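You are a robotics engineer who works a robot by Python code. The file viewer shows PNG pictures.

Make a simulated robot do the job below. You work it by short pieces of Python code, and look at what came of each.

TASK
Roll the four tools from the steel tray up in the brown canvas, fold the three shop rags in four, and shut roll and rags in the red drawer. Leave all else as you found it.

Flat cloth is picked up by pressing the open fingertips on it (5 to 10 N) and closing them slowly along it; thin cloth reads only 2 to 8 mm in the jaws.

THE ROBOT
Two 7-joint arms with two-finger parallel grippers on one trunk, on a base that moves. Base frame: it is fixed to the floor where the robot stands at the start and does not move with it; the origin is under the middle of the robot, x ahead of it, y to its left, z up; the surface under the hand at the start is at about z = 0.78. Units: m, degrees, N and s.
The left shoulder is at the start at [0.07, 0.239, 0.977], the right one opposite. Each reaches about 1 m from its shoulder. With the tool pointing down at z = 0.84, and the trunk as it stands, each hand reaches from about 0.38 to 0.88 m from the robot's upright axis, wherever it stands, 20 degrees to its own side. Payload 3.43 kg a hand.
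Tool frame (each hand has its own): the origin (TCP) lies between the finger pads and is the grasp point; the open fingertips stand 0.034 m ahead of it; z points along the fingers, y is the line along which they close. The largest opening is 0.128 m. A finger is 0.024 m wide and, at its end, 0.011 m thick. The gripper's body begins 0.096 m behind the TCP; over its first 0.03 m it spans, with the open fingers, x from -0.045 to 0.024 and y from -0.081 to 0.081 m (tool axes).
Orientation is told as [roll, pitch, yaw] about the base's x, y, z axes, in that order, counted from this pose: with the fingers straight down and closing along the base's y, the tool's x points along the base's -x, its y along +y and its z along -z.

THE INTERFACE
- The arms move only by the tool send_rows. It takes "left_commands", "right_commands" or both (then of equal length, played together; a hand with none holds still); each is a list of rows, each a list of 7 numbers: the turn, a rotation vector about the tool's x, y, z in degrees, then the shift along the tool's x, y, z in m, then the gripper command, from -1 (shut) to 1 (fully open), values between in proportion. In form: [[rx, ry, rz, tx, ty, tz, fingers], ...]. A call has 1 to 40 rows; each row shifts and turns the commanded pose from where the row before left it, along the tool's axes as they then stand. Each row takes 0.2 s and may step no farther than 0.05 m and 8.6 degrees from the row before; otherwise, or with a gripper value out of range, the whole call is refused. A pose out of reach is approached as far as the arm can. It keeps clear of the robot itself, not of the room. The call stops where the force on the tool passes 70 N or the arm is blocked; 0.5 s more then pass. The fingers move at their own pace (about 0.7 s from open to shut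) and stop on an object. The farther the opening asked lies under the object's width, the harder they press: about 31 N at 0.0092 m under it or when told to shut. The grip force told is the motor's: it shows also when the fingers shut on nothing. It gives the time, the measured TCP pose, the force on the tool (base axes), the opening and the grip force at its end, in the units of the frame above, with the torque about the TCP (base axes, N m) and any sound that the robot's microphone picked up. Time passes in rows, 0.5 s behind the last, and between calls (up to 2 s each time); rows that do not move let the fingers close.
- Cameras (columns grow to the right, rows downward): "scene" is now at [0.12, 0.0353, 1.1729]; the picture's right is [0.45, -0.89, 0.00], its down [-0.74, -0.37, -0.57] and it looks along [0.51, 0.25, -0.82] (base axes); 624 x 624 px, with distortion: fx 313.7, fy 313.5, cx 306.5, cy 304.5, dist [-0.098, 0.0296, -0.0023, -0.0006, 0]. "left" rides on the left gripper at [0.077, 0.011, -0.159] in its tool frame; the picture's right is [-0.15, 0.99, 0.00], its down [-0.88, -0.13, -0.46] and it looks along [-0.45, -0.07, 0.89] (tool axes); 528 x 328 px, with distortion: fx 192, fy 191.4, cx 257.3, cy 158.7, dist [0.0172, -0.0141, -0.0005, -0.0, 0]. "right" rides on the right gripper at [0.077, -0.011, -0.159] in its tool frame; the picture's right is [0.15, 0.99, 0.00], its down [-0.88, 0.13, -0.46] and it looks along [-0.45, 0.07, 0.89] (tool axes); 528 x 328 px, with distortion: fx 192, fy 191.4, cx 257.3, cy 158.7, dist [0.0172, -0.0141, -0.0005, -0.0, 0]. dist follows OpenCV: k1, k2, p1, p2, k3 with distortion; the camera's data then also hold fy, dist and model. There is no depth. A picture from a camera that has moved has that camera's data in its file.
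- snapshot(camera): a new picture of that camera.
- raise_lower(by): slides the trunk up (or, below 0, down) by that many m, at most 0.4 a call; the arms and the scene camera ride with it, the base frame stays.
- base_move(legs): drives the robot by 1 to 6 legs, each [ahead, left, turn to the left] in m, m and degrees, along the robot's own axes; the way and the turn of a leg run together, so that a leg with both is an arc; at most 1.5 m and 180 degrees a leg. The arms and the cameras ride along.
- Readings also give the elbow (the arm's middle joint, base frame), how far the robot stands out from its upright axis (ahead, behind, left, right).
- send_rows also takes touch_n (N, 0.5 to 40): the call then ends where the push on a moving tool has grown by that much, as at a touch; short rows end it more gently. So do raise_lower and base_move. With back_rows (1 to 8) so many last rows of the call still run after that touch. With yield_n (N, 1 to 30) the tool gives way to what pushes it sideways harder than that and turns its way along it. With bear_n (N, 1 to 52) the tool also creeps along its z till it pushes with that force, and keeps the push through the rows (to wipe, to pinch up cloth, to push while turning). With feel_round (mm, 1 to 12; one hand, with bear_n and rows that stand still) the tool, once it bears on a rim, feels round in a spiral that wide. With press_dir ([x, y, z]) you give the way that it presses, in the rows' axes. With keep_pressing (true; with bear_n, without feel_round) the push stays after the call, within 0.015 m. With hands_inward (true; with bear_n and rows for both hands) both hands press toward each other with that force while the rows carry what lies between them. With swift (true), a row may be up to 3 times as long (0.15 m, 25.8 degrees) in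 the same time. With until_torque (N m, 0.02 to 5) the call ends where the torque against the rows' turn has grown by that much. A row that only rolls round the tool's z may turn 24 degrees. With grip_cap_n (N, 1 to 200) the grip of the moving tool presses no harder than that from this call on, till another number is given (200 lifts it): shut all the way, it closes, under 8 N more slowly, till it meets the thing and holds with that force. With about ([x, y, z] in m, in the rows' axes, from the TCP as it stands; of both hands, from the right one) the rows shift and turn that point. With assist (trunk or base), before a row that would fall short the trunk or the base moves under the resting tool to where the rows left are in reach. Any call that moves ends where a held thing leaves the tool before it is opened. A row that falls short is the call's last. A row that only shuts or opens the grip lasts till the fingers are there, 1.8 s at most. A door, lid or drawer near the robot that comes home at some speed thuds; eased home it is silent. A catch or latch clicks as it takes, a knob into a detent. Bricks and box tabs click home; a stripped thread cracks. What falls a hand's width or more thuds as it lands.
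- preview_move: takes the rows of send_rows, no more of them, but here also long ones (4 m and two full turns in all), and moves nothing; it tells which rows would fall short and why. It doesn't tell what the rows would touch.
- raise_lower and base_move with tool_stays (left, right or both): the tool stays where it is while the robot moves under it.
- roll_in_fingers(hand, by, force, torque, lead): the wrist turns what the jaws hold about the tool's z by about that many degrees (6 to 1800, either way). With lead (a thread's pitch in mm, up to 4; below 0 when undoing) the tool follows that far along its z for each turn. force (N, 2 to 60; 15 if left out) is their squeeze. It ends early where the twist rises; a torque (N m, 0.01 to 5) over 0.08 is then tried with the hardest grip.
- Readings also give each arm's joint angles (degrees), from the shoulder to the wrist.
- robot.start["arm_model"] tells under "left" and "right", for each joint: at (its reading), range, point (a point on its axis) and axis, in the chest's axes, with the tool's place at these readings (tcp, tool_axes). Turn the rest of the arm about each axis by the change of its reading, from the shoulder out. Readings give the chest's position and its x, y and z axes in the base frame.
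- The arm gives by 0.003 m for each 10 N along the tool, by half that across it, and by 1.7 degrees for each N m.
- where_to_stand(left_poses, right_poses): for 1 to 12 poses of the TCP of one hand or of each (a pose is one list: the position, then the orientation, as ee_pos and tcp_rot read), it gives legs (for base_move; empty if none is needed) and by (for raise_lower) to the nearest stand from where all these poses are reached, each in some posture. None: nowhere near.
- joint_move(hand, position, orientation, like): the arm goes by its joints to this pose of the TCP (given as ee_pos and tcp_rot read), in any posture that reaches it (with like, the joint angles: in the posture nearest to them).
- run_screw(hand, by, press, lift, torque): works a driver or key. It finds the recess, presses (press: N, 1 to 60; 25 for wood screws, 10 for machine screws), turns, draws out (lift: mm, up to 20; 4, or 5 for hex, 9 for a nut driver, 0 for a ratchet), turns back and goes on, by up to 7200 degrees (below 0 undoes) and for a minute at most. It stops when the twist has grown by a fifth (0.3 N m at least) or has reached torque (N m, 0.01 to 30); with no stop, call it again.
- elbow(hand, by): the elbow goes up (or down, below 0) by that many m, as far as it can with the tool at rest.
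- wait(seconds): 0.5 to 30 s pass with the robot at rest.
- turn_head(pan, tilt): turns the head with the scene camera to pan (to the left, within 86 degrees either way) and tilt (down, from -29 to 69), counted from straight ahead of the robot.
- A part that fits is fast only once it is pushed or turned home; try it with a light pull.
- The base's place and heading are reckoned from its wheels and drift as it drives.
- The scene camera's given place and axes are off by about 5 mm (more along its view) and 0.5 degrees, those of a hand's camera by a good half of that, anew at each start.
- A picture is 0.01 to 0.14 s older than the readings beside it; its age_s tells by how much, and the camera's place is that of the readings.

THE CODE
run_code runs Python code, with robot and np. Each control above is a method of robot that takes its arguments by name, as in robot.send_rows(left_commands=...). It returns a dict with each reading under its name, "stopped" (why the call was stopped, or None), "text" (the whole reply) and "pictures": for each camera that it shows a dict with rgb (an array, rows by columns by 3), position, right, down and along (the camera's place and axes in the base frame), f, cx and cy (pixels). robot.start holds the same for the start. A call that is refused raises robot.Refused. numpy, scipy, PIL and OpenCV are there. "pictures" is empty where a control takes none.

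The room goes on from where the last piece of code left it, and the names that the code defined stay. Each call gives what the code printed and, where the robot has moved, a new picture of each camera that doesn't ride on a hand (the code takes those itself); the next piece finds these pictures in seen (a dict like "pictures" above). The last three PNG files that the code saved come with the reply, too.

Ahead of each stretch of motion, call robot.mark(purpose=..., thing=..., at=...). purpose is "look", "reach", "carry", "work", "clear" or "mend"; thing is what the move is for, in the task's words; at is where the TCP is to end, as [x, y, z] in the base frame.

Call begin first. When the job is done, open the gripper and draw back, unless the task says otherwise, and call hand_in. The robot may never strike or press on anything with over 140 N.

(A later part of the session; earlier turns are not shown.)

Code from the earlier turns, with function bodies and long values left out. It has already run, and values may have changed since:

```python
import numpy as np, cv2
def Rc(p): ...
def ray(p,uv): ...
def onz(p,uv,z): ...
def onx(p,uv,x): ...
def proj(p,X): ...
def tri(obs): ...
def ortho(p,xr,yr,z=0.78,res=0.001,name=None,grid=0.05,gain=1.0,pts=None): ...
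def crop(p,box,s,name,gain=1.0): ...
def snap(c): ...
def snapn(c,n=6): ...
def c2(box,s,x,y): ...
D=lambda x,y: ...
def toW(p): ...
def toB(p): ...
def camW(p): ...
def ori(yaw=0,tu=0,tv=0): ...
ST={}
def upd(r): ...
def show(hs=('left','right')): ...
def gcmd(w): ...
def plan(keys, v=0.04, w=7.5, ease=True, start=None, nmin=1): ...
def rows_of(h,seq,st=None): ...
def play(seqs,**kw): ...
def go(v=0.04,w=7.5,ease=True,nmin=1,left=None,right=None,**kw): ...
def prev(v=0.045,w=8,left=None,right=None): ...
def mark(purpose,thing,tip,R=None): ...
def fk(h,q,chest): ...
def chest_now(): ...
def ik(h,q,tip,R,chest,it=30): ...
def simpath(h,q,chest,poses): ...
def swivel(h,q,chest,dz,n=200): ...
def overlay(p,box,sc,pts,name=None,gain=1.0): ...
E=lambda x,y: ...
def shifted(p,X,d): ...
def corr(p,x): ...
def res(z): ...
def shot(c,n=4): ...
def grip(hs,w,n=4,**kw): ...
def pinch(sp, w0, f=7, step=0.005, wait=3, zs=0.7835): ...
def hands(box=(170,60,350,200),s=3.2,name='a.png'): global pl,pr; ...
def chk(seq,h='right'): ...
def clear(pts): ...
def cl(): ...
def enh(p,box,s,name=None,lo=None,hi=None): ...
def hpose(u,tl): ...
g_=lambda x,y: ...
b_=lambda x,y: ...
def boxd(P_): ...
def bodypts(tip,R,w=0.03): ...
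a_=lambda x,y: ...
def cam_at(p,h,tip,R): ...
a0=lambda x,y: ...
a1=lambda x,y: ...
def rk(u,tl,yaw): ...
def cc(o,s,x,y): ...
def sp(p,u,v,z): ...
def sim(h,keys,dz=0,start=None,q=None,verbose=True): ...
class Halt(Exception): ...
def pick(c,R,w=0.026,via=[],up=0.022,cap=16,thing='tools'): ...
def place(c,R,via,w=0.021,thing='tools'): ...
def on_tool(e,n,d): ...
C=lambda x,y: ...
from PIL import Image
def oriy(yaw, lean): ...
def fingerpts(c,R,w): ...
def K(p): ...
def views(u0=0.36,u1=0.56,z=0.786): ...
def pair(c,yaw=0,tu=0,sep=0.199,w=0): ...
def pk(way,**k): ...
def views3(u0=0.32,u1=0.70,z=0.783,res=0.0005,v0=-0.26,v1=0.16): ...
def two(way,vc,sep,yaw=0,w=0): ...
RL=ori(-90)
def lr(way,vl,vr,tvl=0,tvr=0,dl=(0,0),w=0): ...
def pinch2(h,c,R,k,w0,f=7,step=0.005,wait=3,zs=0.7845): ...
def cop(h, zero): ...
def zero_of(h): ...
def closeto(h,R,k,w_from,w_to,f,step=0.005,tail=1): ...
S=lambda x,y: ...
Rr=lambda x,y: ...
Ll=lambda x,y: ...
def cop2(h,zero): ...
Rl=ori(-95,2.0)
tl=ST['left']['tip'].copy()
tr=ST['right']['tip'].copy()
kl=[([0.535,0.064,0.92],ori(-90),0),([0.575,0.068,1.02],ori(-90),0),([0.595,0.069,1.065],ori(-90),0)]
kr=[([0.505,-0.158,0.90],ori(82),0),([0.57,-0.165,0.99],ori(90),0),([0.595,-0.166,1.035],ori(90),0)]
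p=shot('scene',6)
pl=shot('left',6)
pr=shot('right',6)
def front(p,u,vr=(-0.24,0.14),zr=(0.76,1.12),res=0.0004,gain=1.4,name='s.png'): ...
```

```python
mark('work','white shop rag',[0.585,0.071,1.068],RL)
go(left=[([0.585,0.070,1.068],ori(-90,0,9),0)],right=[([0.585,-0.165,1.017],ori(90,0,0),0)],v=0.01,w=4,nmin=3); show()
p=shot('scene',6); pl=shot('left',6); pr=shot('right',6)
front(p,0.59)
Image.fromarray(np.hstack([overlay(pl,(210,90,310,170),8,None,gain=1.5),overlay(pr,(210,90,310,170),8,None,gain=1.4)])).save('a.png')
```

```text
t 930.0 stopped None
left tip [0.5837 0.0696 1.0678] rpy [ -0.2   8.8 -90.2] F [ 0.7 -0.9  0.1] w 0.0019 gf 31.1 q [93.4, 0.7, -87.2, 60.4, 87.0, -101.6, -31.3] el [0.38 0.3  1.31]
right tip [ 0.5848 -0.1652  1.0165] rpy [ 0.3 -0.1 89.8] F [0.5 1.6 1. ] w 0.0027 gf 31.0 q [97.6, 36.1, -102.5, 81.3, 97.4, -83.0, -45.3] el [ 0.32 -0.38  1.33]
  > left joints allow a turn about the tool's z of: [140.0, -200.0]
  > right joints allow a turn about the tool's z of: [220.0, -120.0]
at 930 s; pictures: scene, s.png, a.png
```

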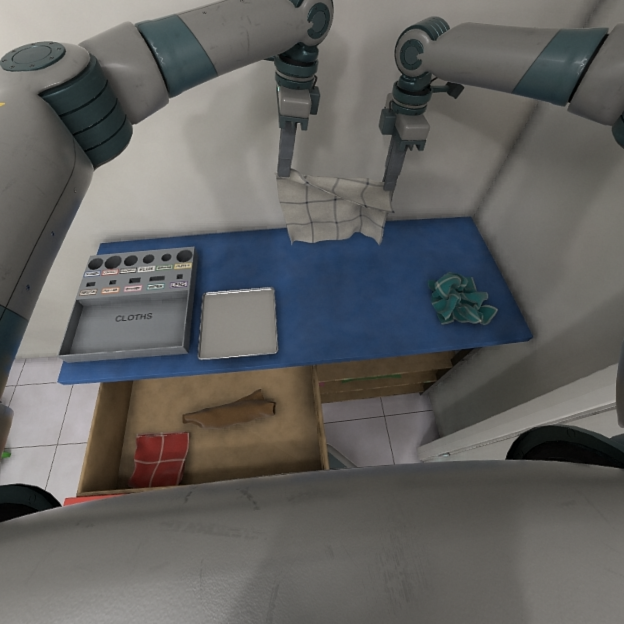

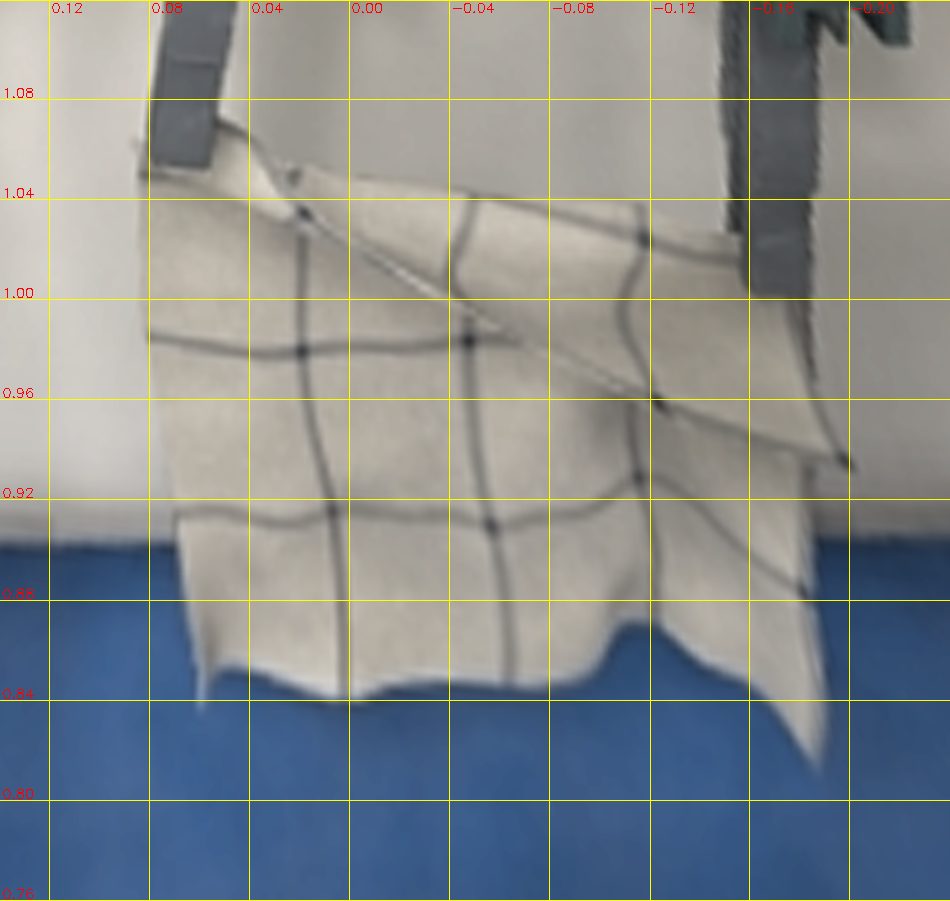

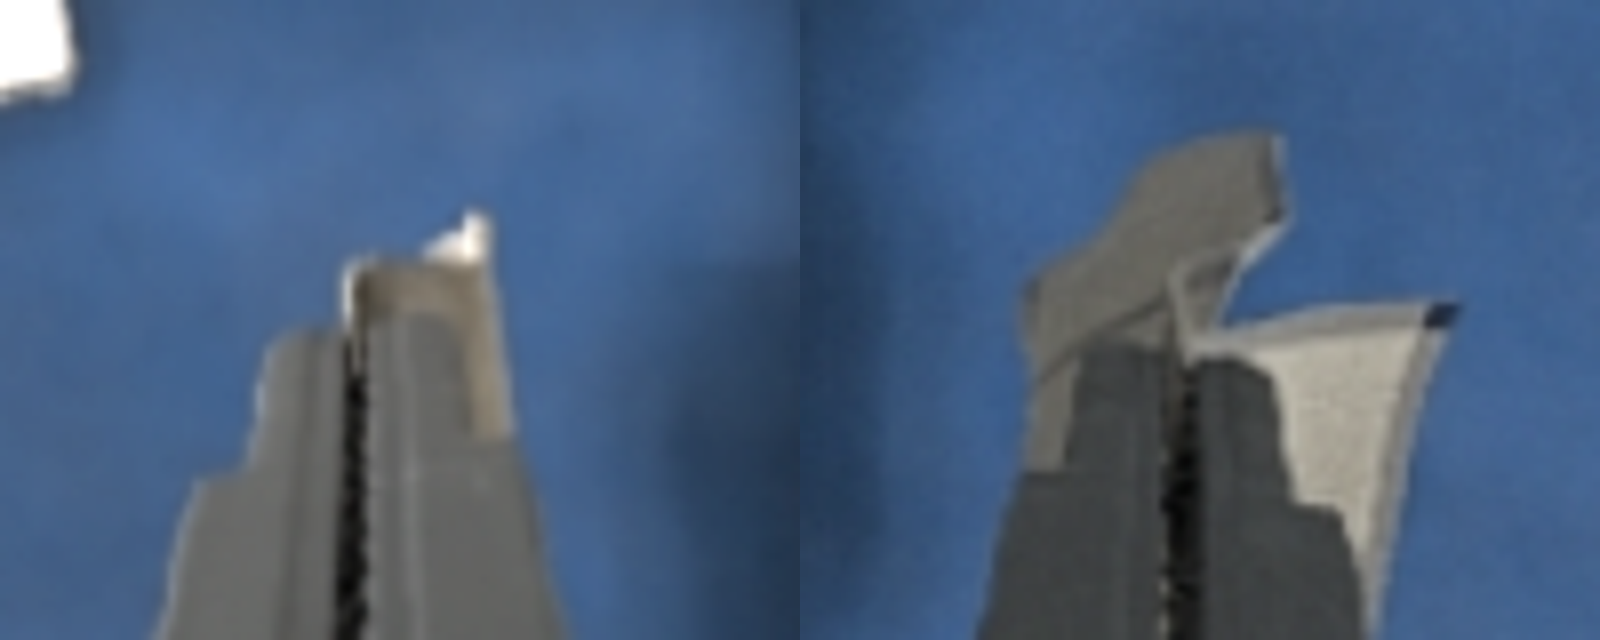

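```python
vl,vr=0.073,-0.161
kl=[([0.622,vl,1.04],ori(-90,4,8),0),([0.622,vl,1.003],ori(-90,4,8),0),([0.575,vl,0.988],ori(-90,2,8),0),([0.50,vl,0.93],ori(-90,0,6),0),([0.43,vl,0.862],ori(-90,-4,3),0),([0.392,vl,0.818],ori(-90,-6,0),0)]
kr=[([0.622,vr,0.989],ori(90,4),0),([0.622,vr,0.952],ori(90,4),0),([0.587,vr,0.939],ori(90,0),0),([0.523,vr,0.886],ori(90,-8),0),([0.464,vr,0.832],ori(90,-16),0),([0.438,vr,0.812],ori(90,-20),0)]
q,o1=sim('right',kr); q,o2=sim('left',kl)
for k in kl[:2]+kr[:2]: print(bodypts(np.array(k[0]),k[1],0.004)[:,0].max().round(3))
if min(o[0] for o in o1)>0.02 and max(o[1] for o in o1+o2)<0.002:
    mark('work','white shop rag',kl[-1][0],kl[-1][1])
    go(left=kl,right=kr,v=0.018); show(); cl()
    p=shot('scene'); hands((130,20,400,240),3.5)
    views3(0.30,0.66,0.784,0.0004,-0.24,0.14)
```

```text
right [ 0.622 -0.161  0.989] clear 0.057 err 0.000 [  95.   33. -103.   76.   94.  -78.  -47.] [ 0.33 -0.36  1.31]
right [ 0.622 -0.161  0.952] clear 0.057 err 0.000 [  92.   33. -104.   75.   92.  -75.  -47.] [ 0.34 -0.36  1.29]
right [ 0.587 -0.161  0.939] clear 0.065 err 0.000 [  91.   34. -104.   79.   93.  -77.  -45.] [ 0.33 -0.37  1.28]
right [ 0.523 -0.161  0.886] clear 0.081 err 0.000 [  87.   36. -106.   83.   96.  -78.  -43.] [ 0.32 -0.38  1.26]
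right [ 0.464 -0.161  0.832] clear 0.079 err 0.000 [  82.   36. -108.   85.   98.  -78.  -43.] [ 0.32 -0.38  1.22]
right [ 0.438 -0.161  0.812] clear 0.079 err 0.000 [  80.   36. -109.   84.   99.  -78.  -43.] [ 0.32 -0.38  1.21]
left [0.622 0.073 1.04 ] clear 0.057 err 0.000 [ 91.  -0. -89.  55.  83. -96. -36.] [0.38 0.29 1.3 ]
left [0.622 0.073 1.003] clear 0.057 err 0.000 [ 89.  -0. -90.  55.  81. -93. -35.] [0.38 0.29 1.28]
left [0.575 0.073 0.988] clear 0.076 err 0.000 [ 87.   3. -90.  67.  82. -95. -27.] [0.38 0.32 1.27]
left [0.5   0.073 0.93 ] clear 0.111 err 0.000 [ 82.   9. -91.  83.  81. -92. -16.] [0.38 0.36 1.22]
left [0.43  0.073 0.862] clear 0.173 err 0.000 [ 75.  12. -93.  92.  78. -88.  -9.] [0.36 0.38 1.17]
left [0.392 0.073 0.818] clear 0.225 err 0.000 [ 70.  14. -94.  96.  76. -84.  -7.] [0.35 0.4  1.14]
0.694
0.694
0.694
0.694
t 936.3 stopped None
left tip [0.3932 0.0742 0.8178] rpy [ -6.    0.4 -90. ] F [ 0.7 -0.6  0.5] w 0.0019 gf 31.5 q [71.0, 13.8, -95.2, 95.9, 76.2, -83.5, -6.7] el [0.35 0.4  1.14]
right tip [ 0.4379 -0.1616  0.8122] rpy [19.9  0.1 90.2] F [0.7 0.6 1.1] w 0.0027 gf 30.9 q [80.5, 36.5, -108.7, 85.3, 99.3, -78.3, -43.3] el [ 0.31 -0.38  1.21]
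  > left joints allow a turn about the tool's z of: [160.0, -190.0]
  > right joints allow a turn about the tool's z of: [220.0, -120.0]
clear now 0.076 stands out [0.71, 0.3, 0.37, 0.55] chest [-0.1116  0.0868  1.2837]
at 936 s; pictures: scene, s.png, a.png
```

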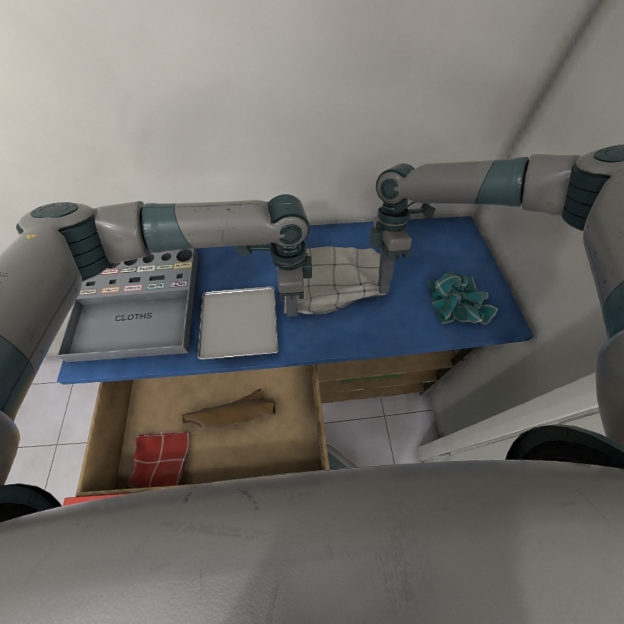

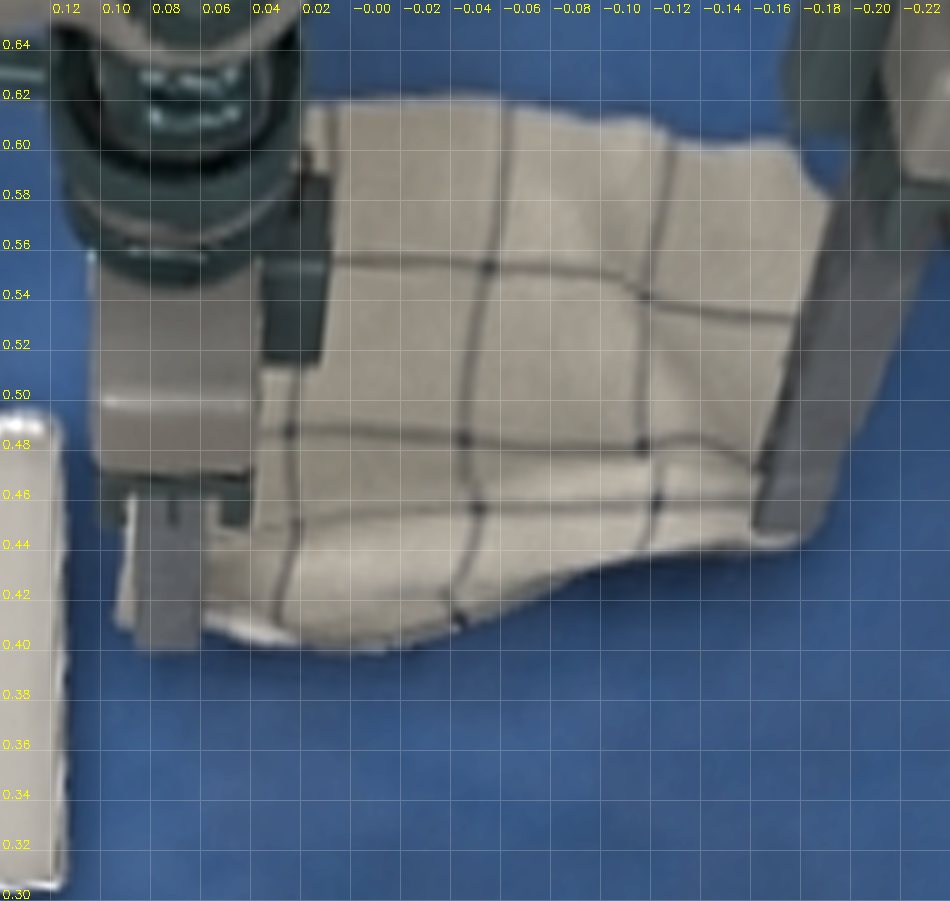

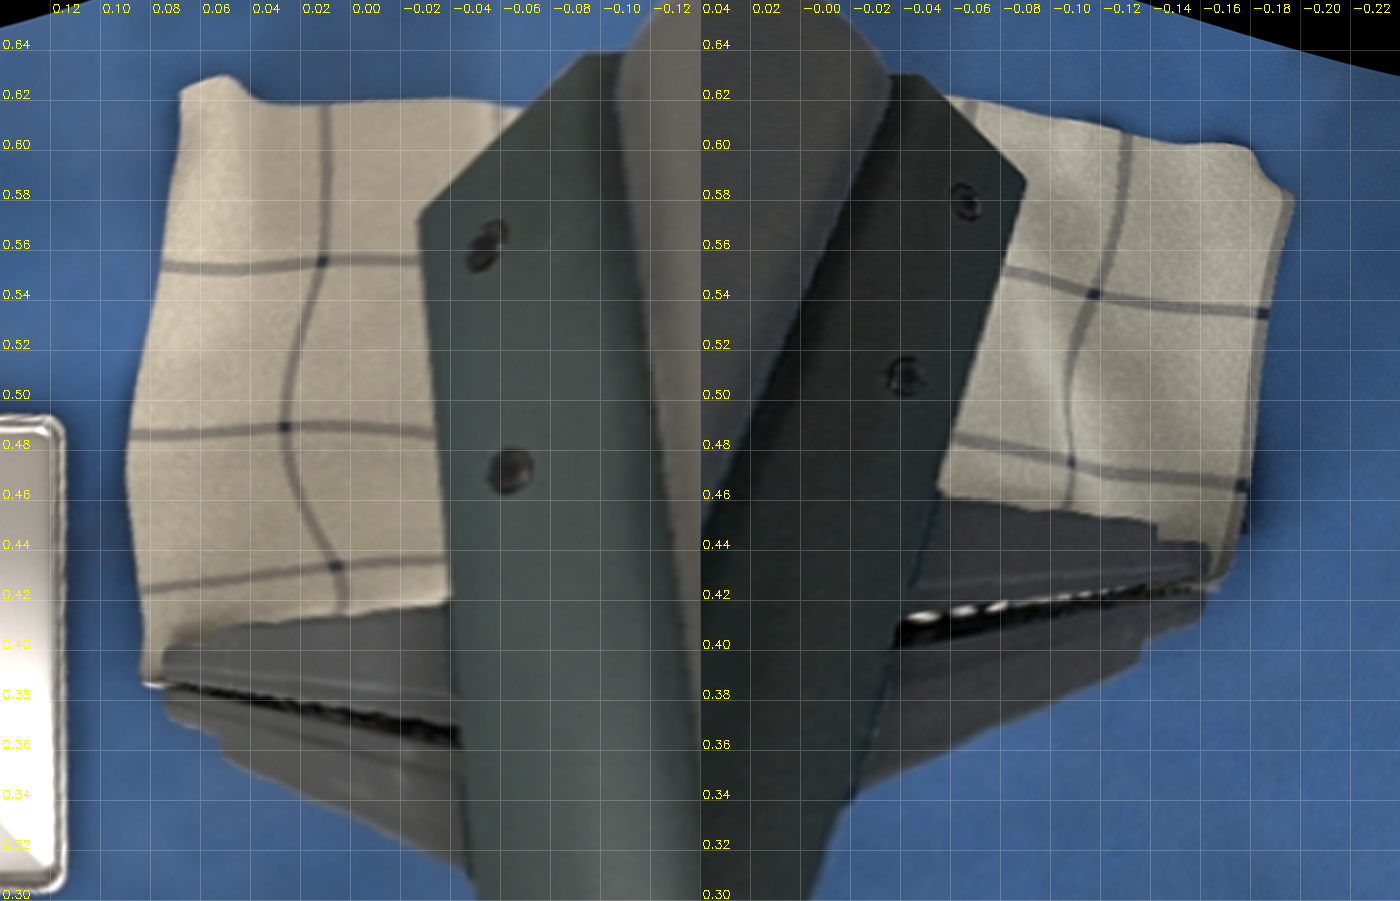

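```python
mark('work','white shop rag',[0.36,vl,0.80],ori(-90,-6))
go(left=[([0.362,vl,0.803],ori(-90,-6,0),0)],right=[([0.424,vr,0.848],ori(90,-24),0)],v=0.011); show(); cl()
p=shot('scene'); hands((130,20,400,240),3.5)
views3(0.30,0.66,0.784,0.0004,-0.24,0.14)
```

```text
t 937.6 stopped None
left tip [0.3617 0.0716 0.804 ] rpy [ -5.9  -0.2 -90.1] F [ 1.  -1.8  0.7] w 0.0019 gf 30.5 q [69.0, 14.4, -96.2, 100.4, 73.4, -82.8, -2.6] el [0.34 0.41 1.13]
right tip [ 0.4241 -0.1609  0.8476] rpy [24.  -0.2 90.1] F [-0.6  2.   0.9] w 0.0027 gf 30.8 q [82.4, 37.3, -107.3, 86.6, 103.4, -83.5, -43.2] el [ 0.31 -0.38  1.23]
  > left joints allow a turn about the tool's z of: [170.0, -190.0]
  > right joints allow a turn about the tool's z of: [230.0, -130.0]
clear now 0.073 stands out [0.72, 0.3, 0.37, 0.56] chest [-0.1117  0.0867  1.2837]
at 938 s; pictures: scene, s.png, a.png
```

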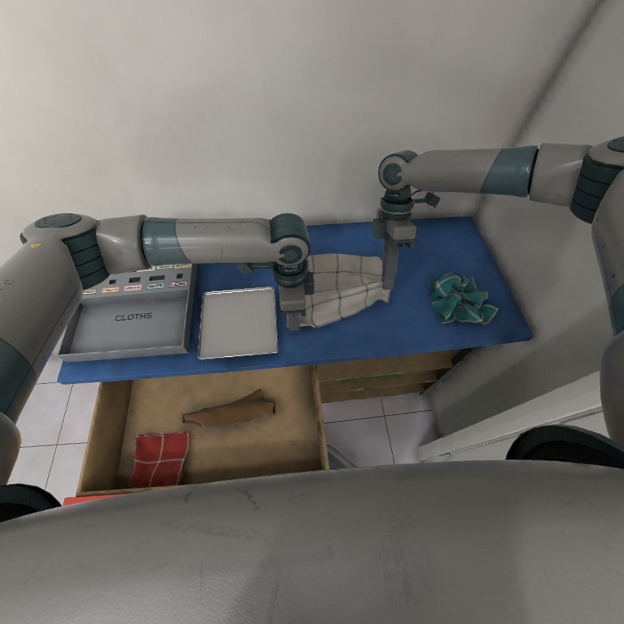

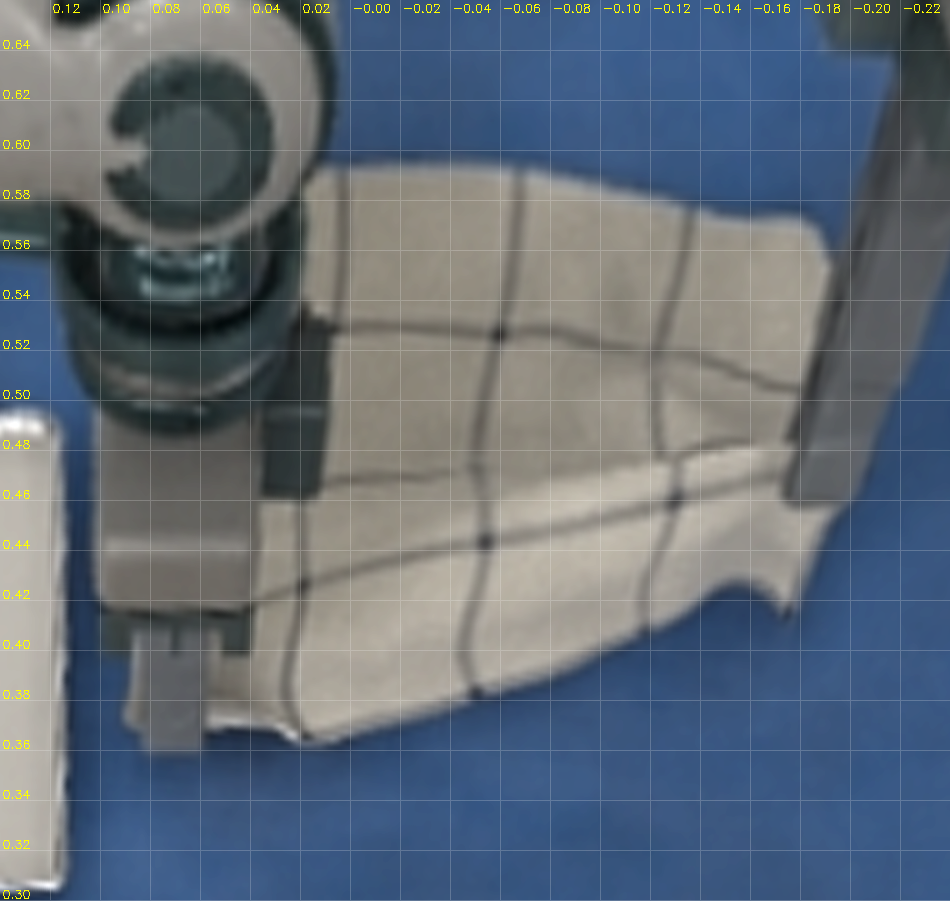

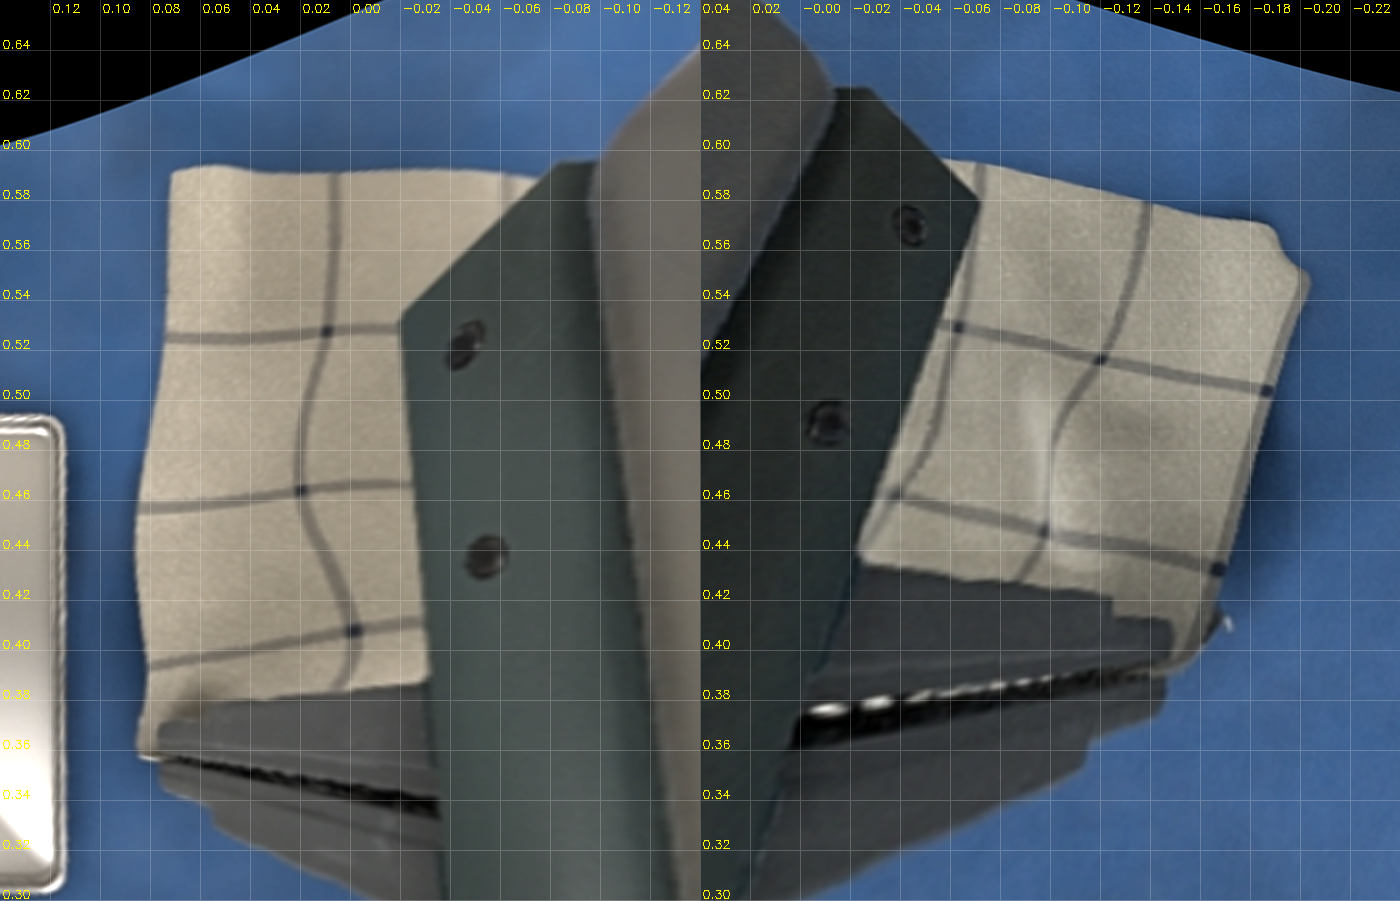

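```python
tl=ST['left']['tip'].copy(); tr=ST['right']['tip'].copy()
mark('clear','white shop rag',tl+[-0.02,0,0.05],ori(-90,-6))
play({'left':[(tl+[-0.004,0,-0.004],ori(-90,-6),0.012),(tl+[-0.01,0,-0.008],ori(-90,-6),0.024),(tl+[-0.02,0,-0.008],ori(-90,-6),0.03),(tl+[-0.028,0,-0.002],ori(-90,-6),0.034)],
      'right':[(tr+[-0.002,0,-0.004],ori(90,-24),0.012),(tr+[-0.006,0,-0.008],ori(90,-24),0.024),(tr+[-0.012,0,-0.008],ori(90,-24),0.034),(tr+[-0.016,0,0.0],ori(90,-22),0.04)]})
Rl=ori(-90,-1.7); Rr_=ori(80,-1.5)
kl=[([0.345,0.068,0.84],ori(-90,-5),0.044),([0.46,0.06,0.87],ori(-90,-3),0.045),([0.565,0.055,0.83],Rl,0.045)]
kr=[([0.42,-0.163,0.885],ori(90,-17),0.044),([0.49,-0.167,0.885],ori(85,-8),0.045),([0.548,-0.168,0.83],Rr_,0.045)]
mark('reach','white shop rag',kl[-1][0],Rl)
go(left=kl,right=kr,v=0.035); show(); cl()
p=shot('scene'); hands((130,20,400,240),3.5)
views3(0.30,0.66,0.782,0.0004,-0.24,0.14)
```

```text
t 942.0 stopped None
left tip [0.5648 0.0541 0.8298] rpy [ -2.    0.1 -90.3] F [ 0.  -0.1 -0.1] w 0.0441 gf 0.0 q [74.3, 2.6, -91.1, 59.3, 78.7, -81.6, -32.9] el [0.36 0.32 1.17]
right tip [ 0.5486 -0.1688  0.8293] rpy [ 1.6  0.1 80. ] F [-0.   0.1  0.9] w 0.0445 gf 0.1 q [83.4, 36.1, -107.7, 82.0, 88.6, -68.8, -32.8] el [ 0.32 -0.38  1.23]
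  > left joints allow a turn about the tool's z of: [130.0, -210.0]
  > right joints allow a turn about the tool's z of: [200.0, -130.0]
clear now 0.080 stands out [0.75, 0.3, 0.3, 0.55] chest [-0.111   0.0865  1.2819]
at 942 s; pictures: scene, s.png, a.png
```

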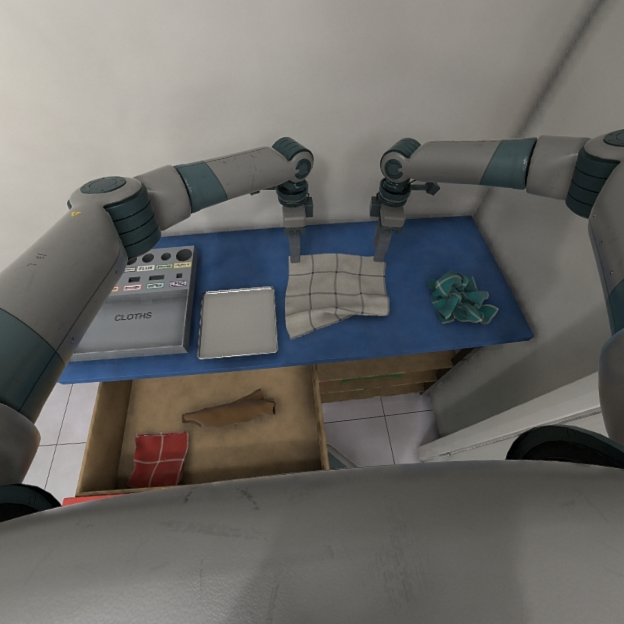

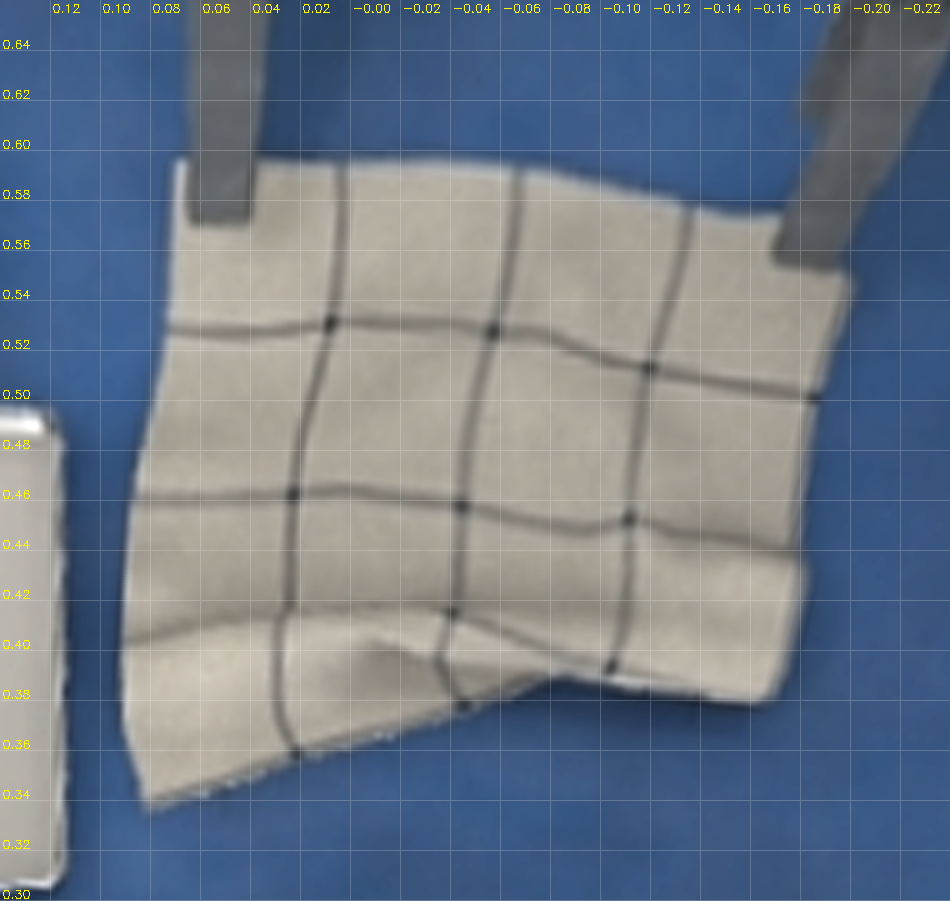

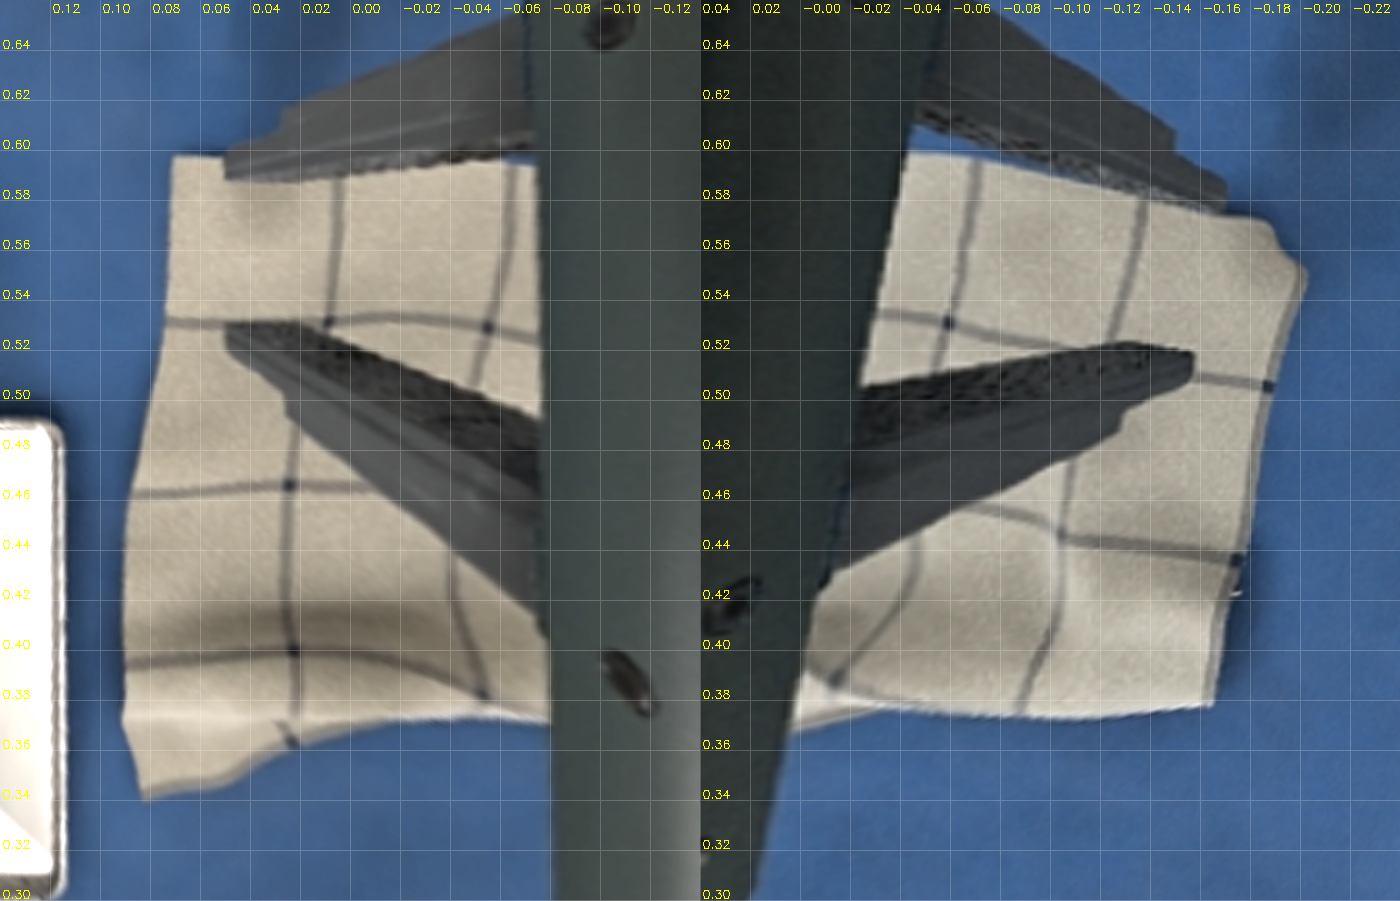

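```python
Rl=ori(-90,-1.5); Rr_=ori(80,-1.5)
cL=[0.580,0.054]; cR=[0.556,-0.170]
mark('reach','white shop rag',cL+[0.781],Rl)
go(left=[(cL+[0.795],Rl,0.045),(cL+[0.784],Rl,0.045)],right=[(cR+[0.795],Rr_,0.045),(cR+[0.784],Rr_,0.045)],v=0.016)
ZL=zero_of('left'); ZR=zero_of('right')
mark('work','white shop rag',cL+[0.781],Rl)
tl=ST['left']['tip'].copy(); tr=ST['right']['tip'].copy()
play({'left':[(tl,Rl,0.045)]*5,'right':[(tr,Rr_,0.045)]*5},bear_n=7,keep_pressing=True); show()
print(cop2('left',ZL),cop2('right',ZR))
hands((170,60,350,200),5)
```

```text
t 944.8 stopped None
left tip [0.5806 0.0539 0.7808] rpy [ -1.5  -0.3 -90.2] F [0. 0. 7.] w 0.0441 gf 0.1 q [70.9, -1.2, -92.5, 48.1, 78.1, -76.4, -39.5] el [0.36 0.29 1.14]
right tip [ 0.5561 -0.1697  0.7807] rpy [ 1.3  0.4 80. ] F [-0.5 -0.1  7.3] w 0.0448 gf 0.3 q [78.6, 33.4, -107.6, 75.5, 86.9, -65.5, -35.5] el [ 0.32 -0.36  1.2 ]
  > left joints allow a turn about the tool's z of: [130.0, -220.0]
  > right joints allow a turn about the tool's z of: [210.0, -130.0]
(-0.0258, array([-0.2, -0. ,  6.8])) (-0.0011, array([-1.3, -0.1,  5.9]))
at 945 s; pictures: scene, a.png
```

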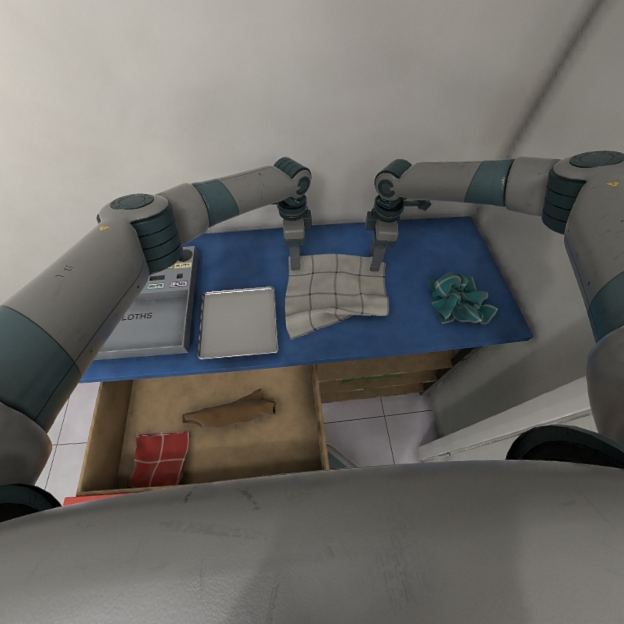

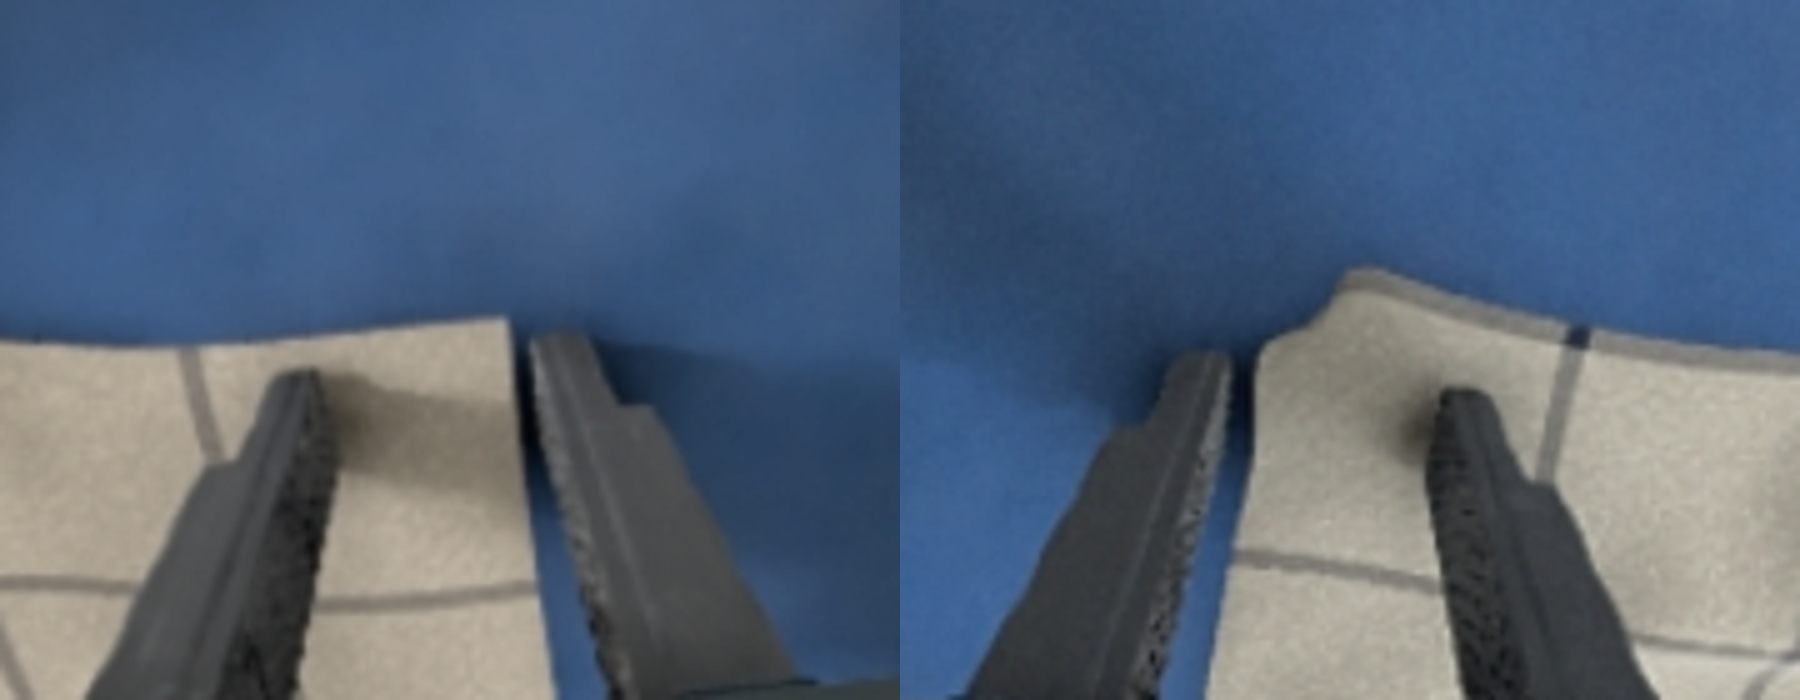

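```python
Rl=ori(-90,-2.15); Rr_=ori(80,-1.75)
def close_both(spec,w0,f=7,step=0.005,wait=1):
    n=int(np.ceil(w0/step)); ws=[w0]*wait+list(np.linspace(w0,0,n+1)[1:])+[0,0]; seq={}
    for h,(R,k) in spec.items():
        t0=ST[h]['tip'].copy(); y=R[:,1].copy(); y[2]=0
        seq[h]=[(t0+k*y*(w0-max(w_,0.006))/2,R,w_) for w_ in ws]
    play(seq,bear_n=f); show(list(spec))
close_both({'left':(Rl,-1),'right':(Rr_,1)},0.045)
tl=ST['left']['tip'].copy(); tr=ST['right']['tip'].copy()
mark('work','white shop rag',tl+[0,0,0.04],Rl)
go(left=[(tl+[-0.003,0.002,0.04],ori(-90,-1),0)],right=[(tr+[0.005,0,0.04],ori(84,-1),0)],v=0.015); show()
p=shot('scene'); hands((150,40,380,220),4)
crop(p,(270,215,410,345),9,'s.png',1.3)
```

```text
t 952.1 stopped None
left tip [0.5627 0.054  0.7812] rpy [ -1.6   0.2 -89.9] F [ 4.  -0.1  6.7] w 0.003 gf 3.6 q [70.6, 0.9, -92.7, 54.6, 76.7, -77.5, -34.7] el [0.35 0.3  1.14]
right tip [ 0.5381 -0.1663  0.7812] rpy [ 1.5  0.2 80.2] F [ 1.3 -0.2  7. ] w 0.0027 gf 30.9 q [78.5, 35.1, -107.5, 80.1, 85.2, -65.7, -32.5] el [ 0.31 -0.37  1.2 ]
  > left joints allow a turn about the tool's z of: [130.0, -210.0]
  > right joints allow a turn about the tool's z of: [200.0, -130.0]
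t 953.5 stopped None
left tip [0.5579 0.0561 0.8172] rpy [ -1.9  -0.2 -89.9] F [0.1 0.2 0.1] w 0.003 gf 3.2 q [72.9, 3.3, -91.0, 60.6, 77.4, -80.6, -31.8] el [0.36 0.32 1.16]
right tip [ 0.5419 -0.1665  0.8183] rpy [ 1.   0.  83.6] F [-0.2  0.5  0.6] w 0.0027 gf 31.5 q [81.3, 36.6, -106.2, 83.2, 85.9, -68.5, -34.9] el [ 0.31 -0.38  1.22]
  > left joints allow a turn about the tool's z of: [140.0, -210.0]
  > right joints allow a turn about the tool's z of: [210.0, -130.0]
at 954 s; pictures: scene, a.png, s.png
```

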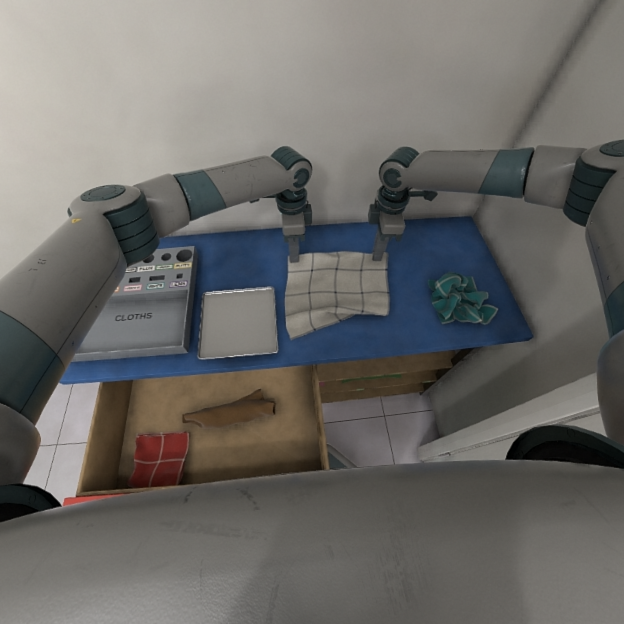

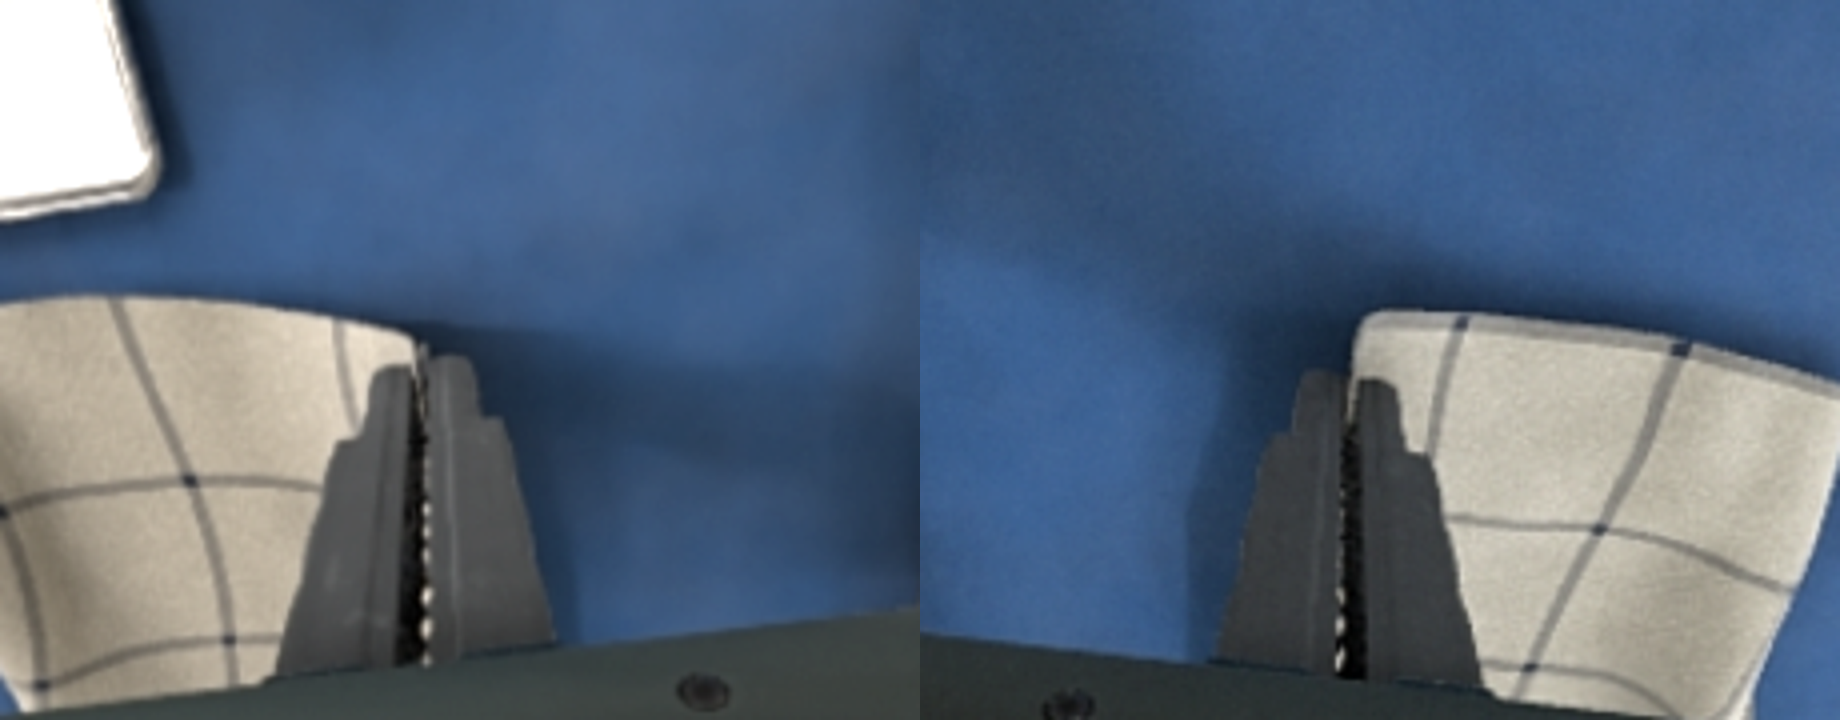

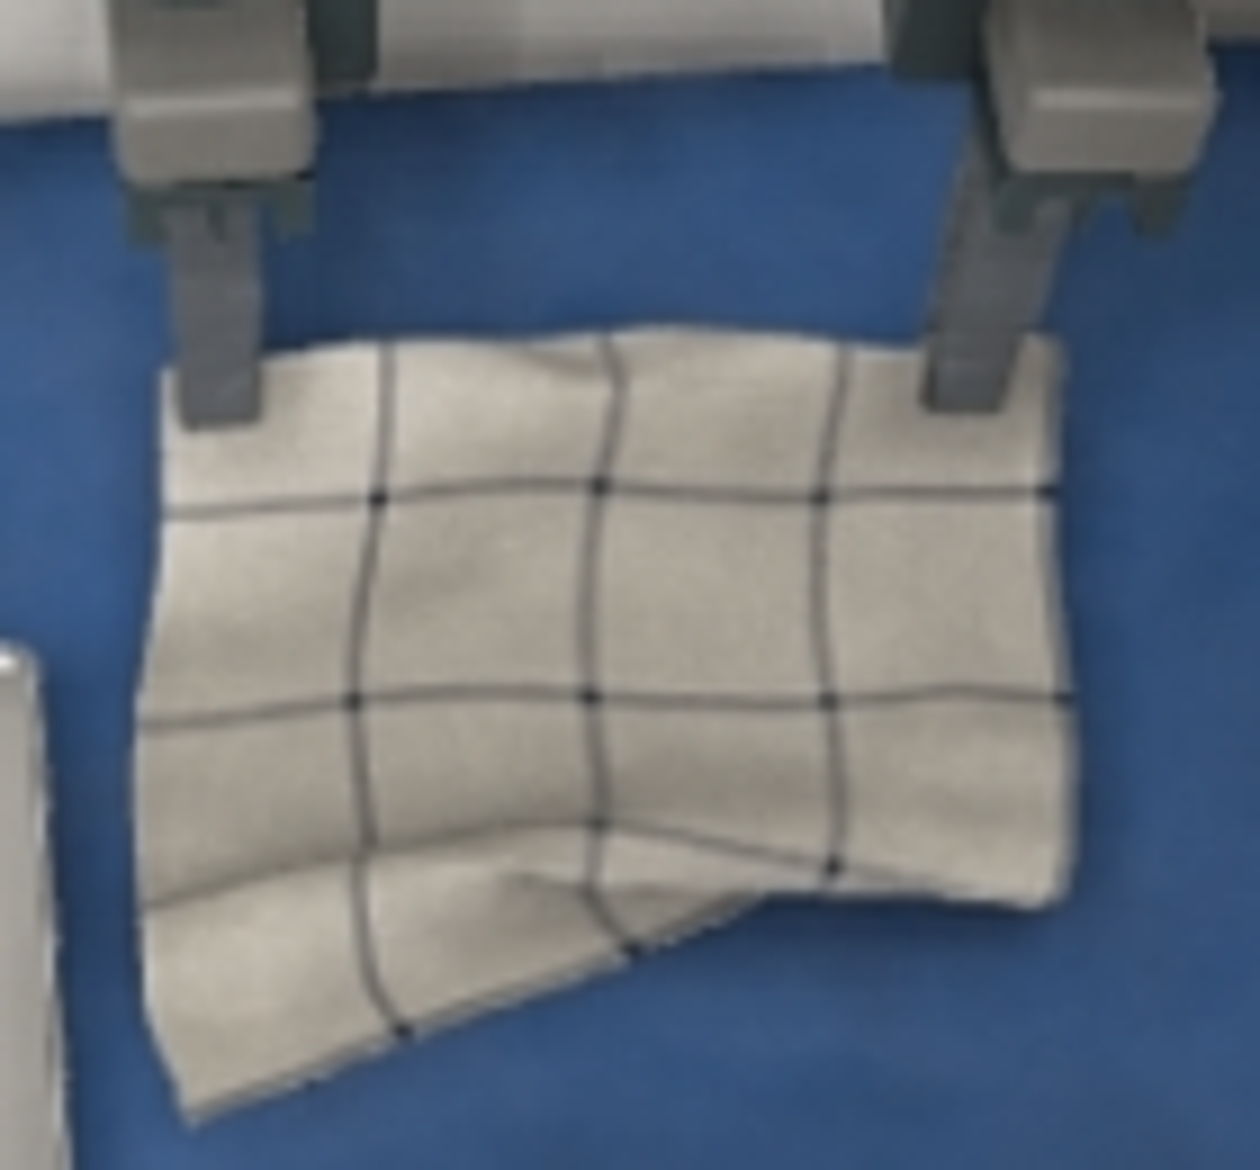

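```python
vl,vr=0.064,-0.158
kl=[([0.555,0.060,0.90],ori(-90),0),([0.575,vl,1.0],ori(-90),0),([0.605,vl,1.06],ori(-90),0)]
kr=[([0.55,-0.162,0.90],ori(89),0),([0.575,vr,1.0],ori(90),0),([0.605,vr,1.06],ori(90),0)]
mark('work','white shop rag',kl[-1][0],RL)
go(left=kl,right=kr,v=0.026); show(); cl()
p=shot('scene',6); pl=shot('left',6); pr=shot('right',6)
front(p,0.605)
Image.fromarray(np.hstack([overlay(pl,(210,90,310,170),8,None,gain=1.5),overlay(pr,(210,90,310,170),8,None,gain=1.4)])).save('a.png')
```

```text
t 956.5 stopped None
left tip [0.6039 0.0626 1.0606] rpy [  0.4   0.2 -90.1] F [-0.2  0.1 -0.7] w 0.003 gf 3.8 q [91.1, 3.2, -82.8, 59.5, 86.6, -96.5, -34.3] el [0.38 0.32 1.3 ]
right tip [ 0.6061 -0.1574  1.0594] rpy [ 0.2  0.2 90.2] F [0.3 0.5 0.8] w 0.0027 gf 31.5 q [99.8, 33.0, -100.0, 75.3, 98.9, -87.8, -48.5] el [ 0.33 -0.35  1.34]
  > left joints allow a turn about the tool's z of: [130.0, -210.0]
  > right joints allow a turn about the tool's z of: [220.0, -120.0]
clear now 0.056 stands out [0.79, 0.3, 0.31, 0.53] chest [-0.1107  0.0866  1.2836]
at 957 s; pictures: scene, s.png, a.png
```

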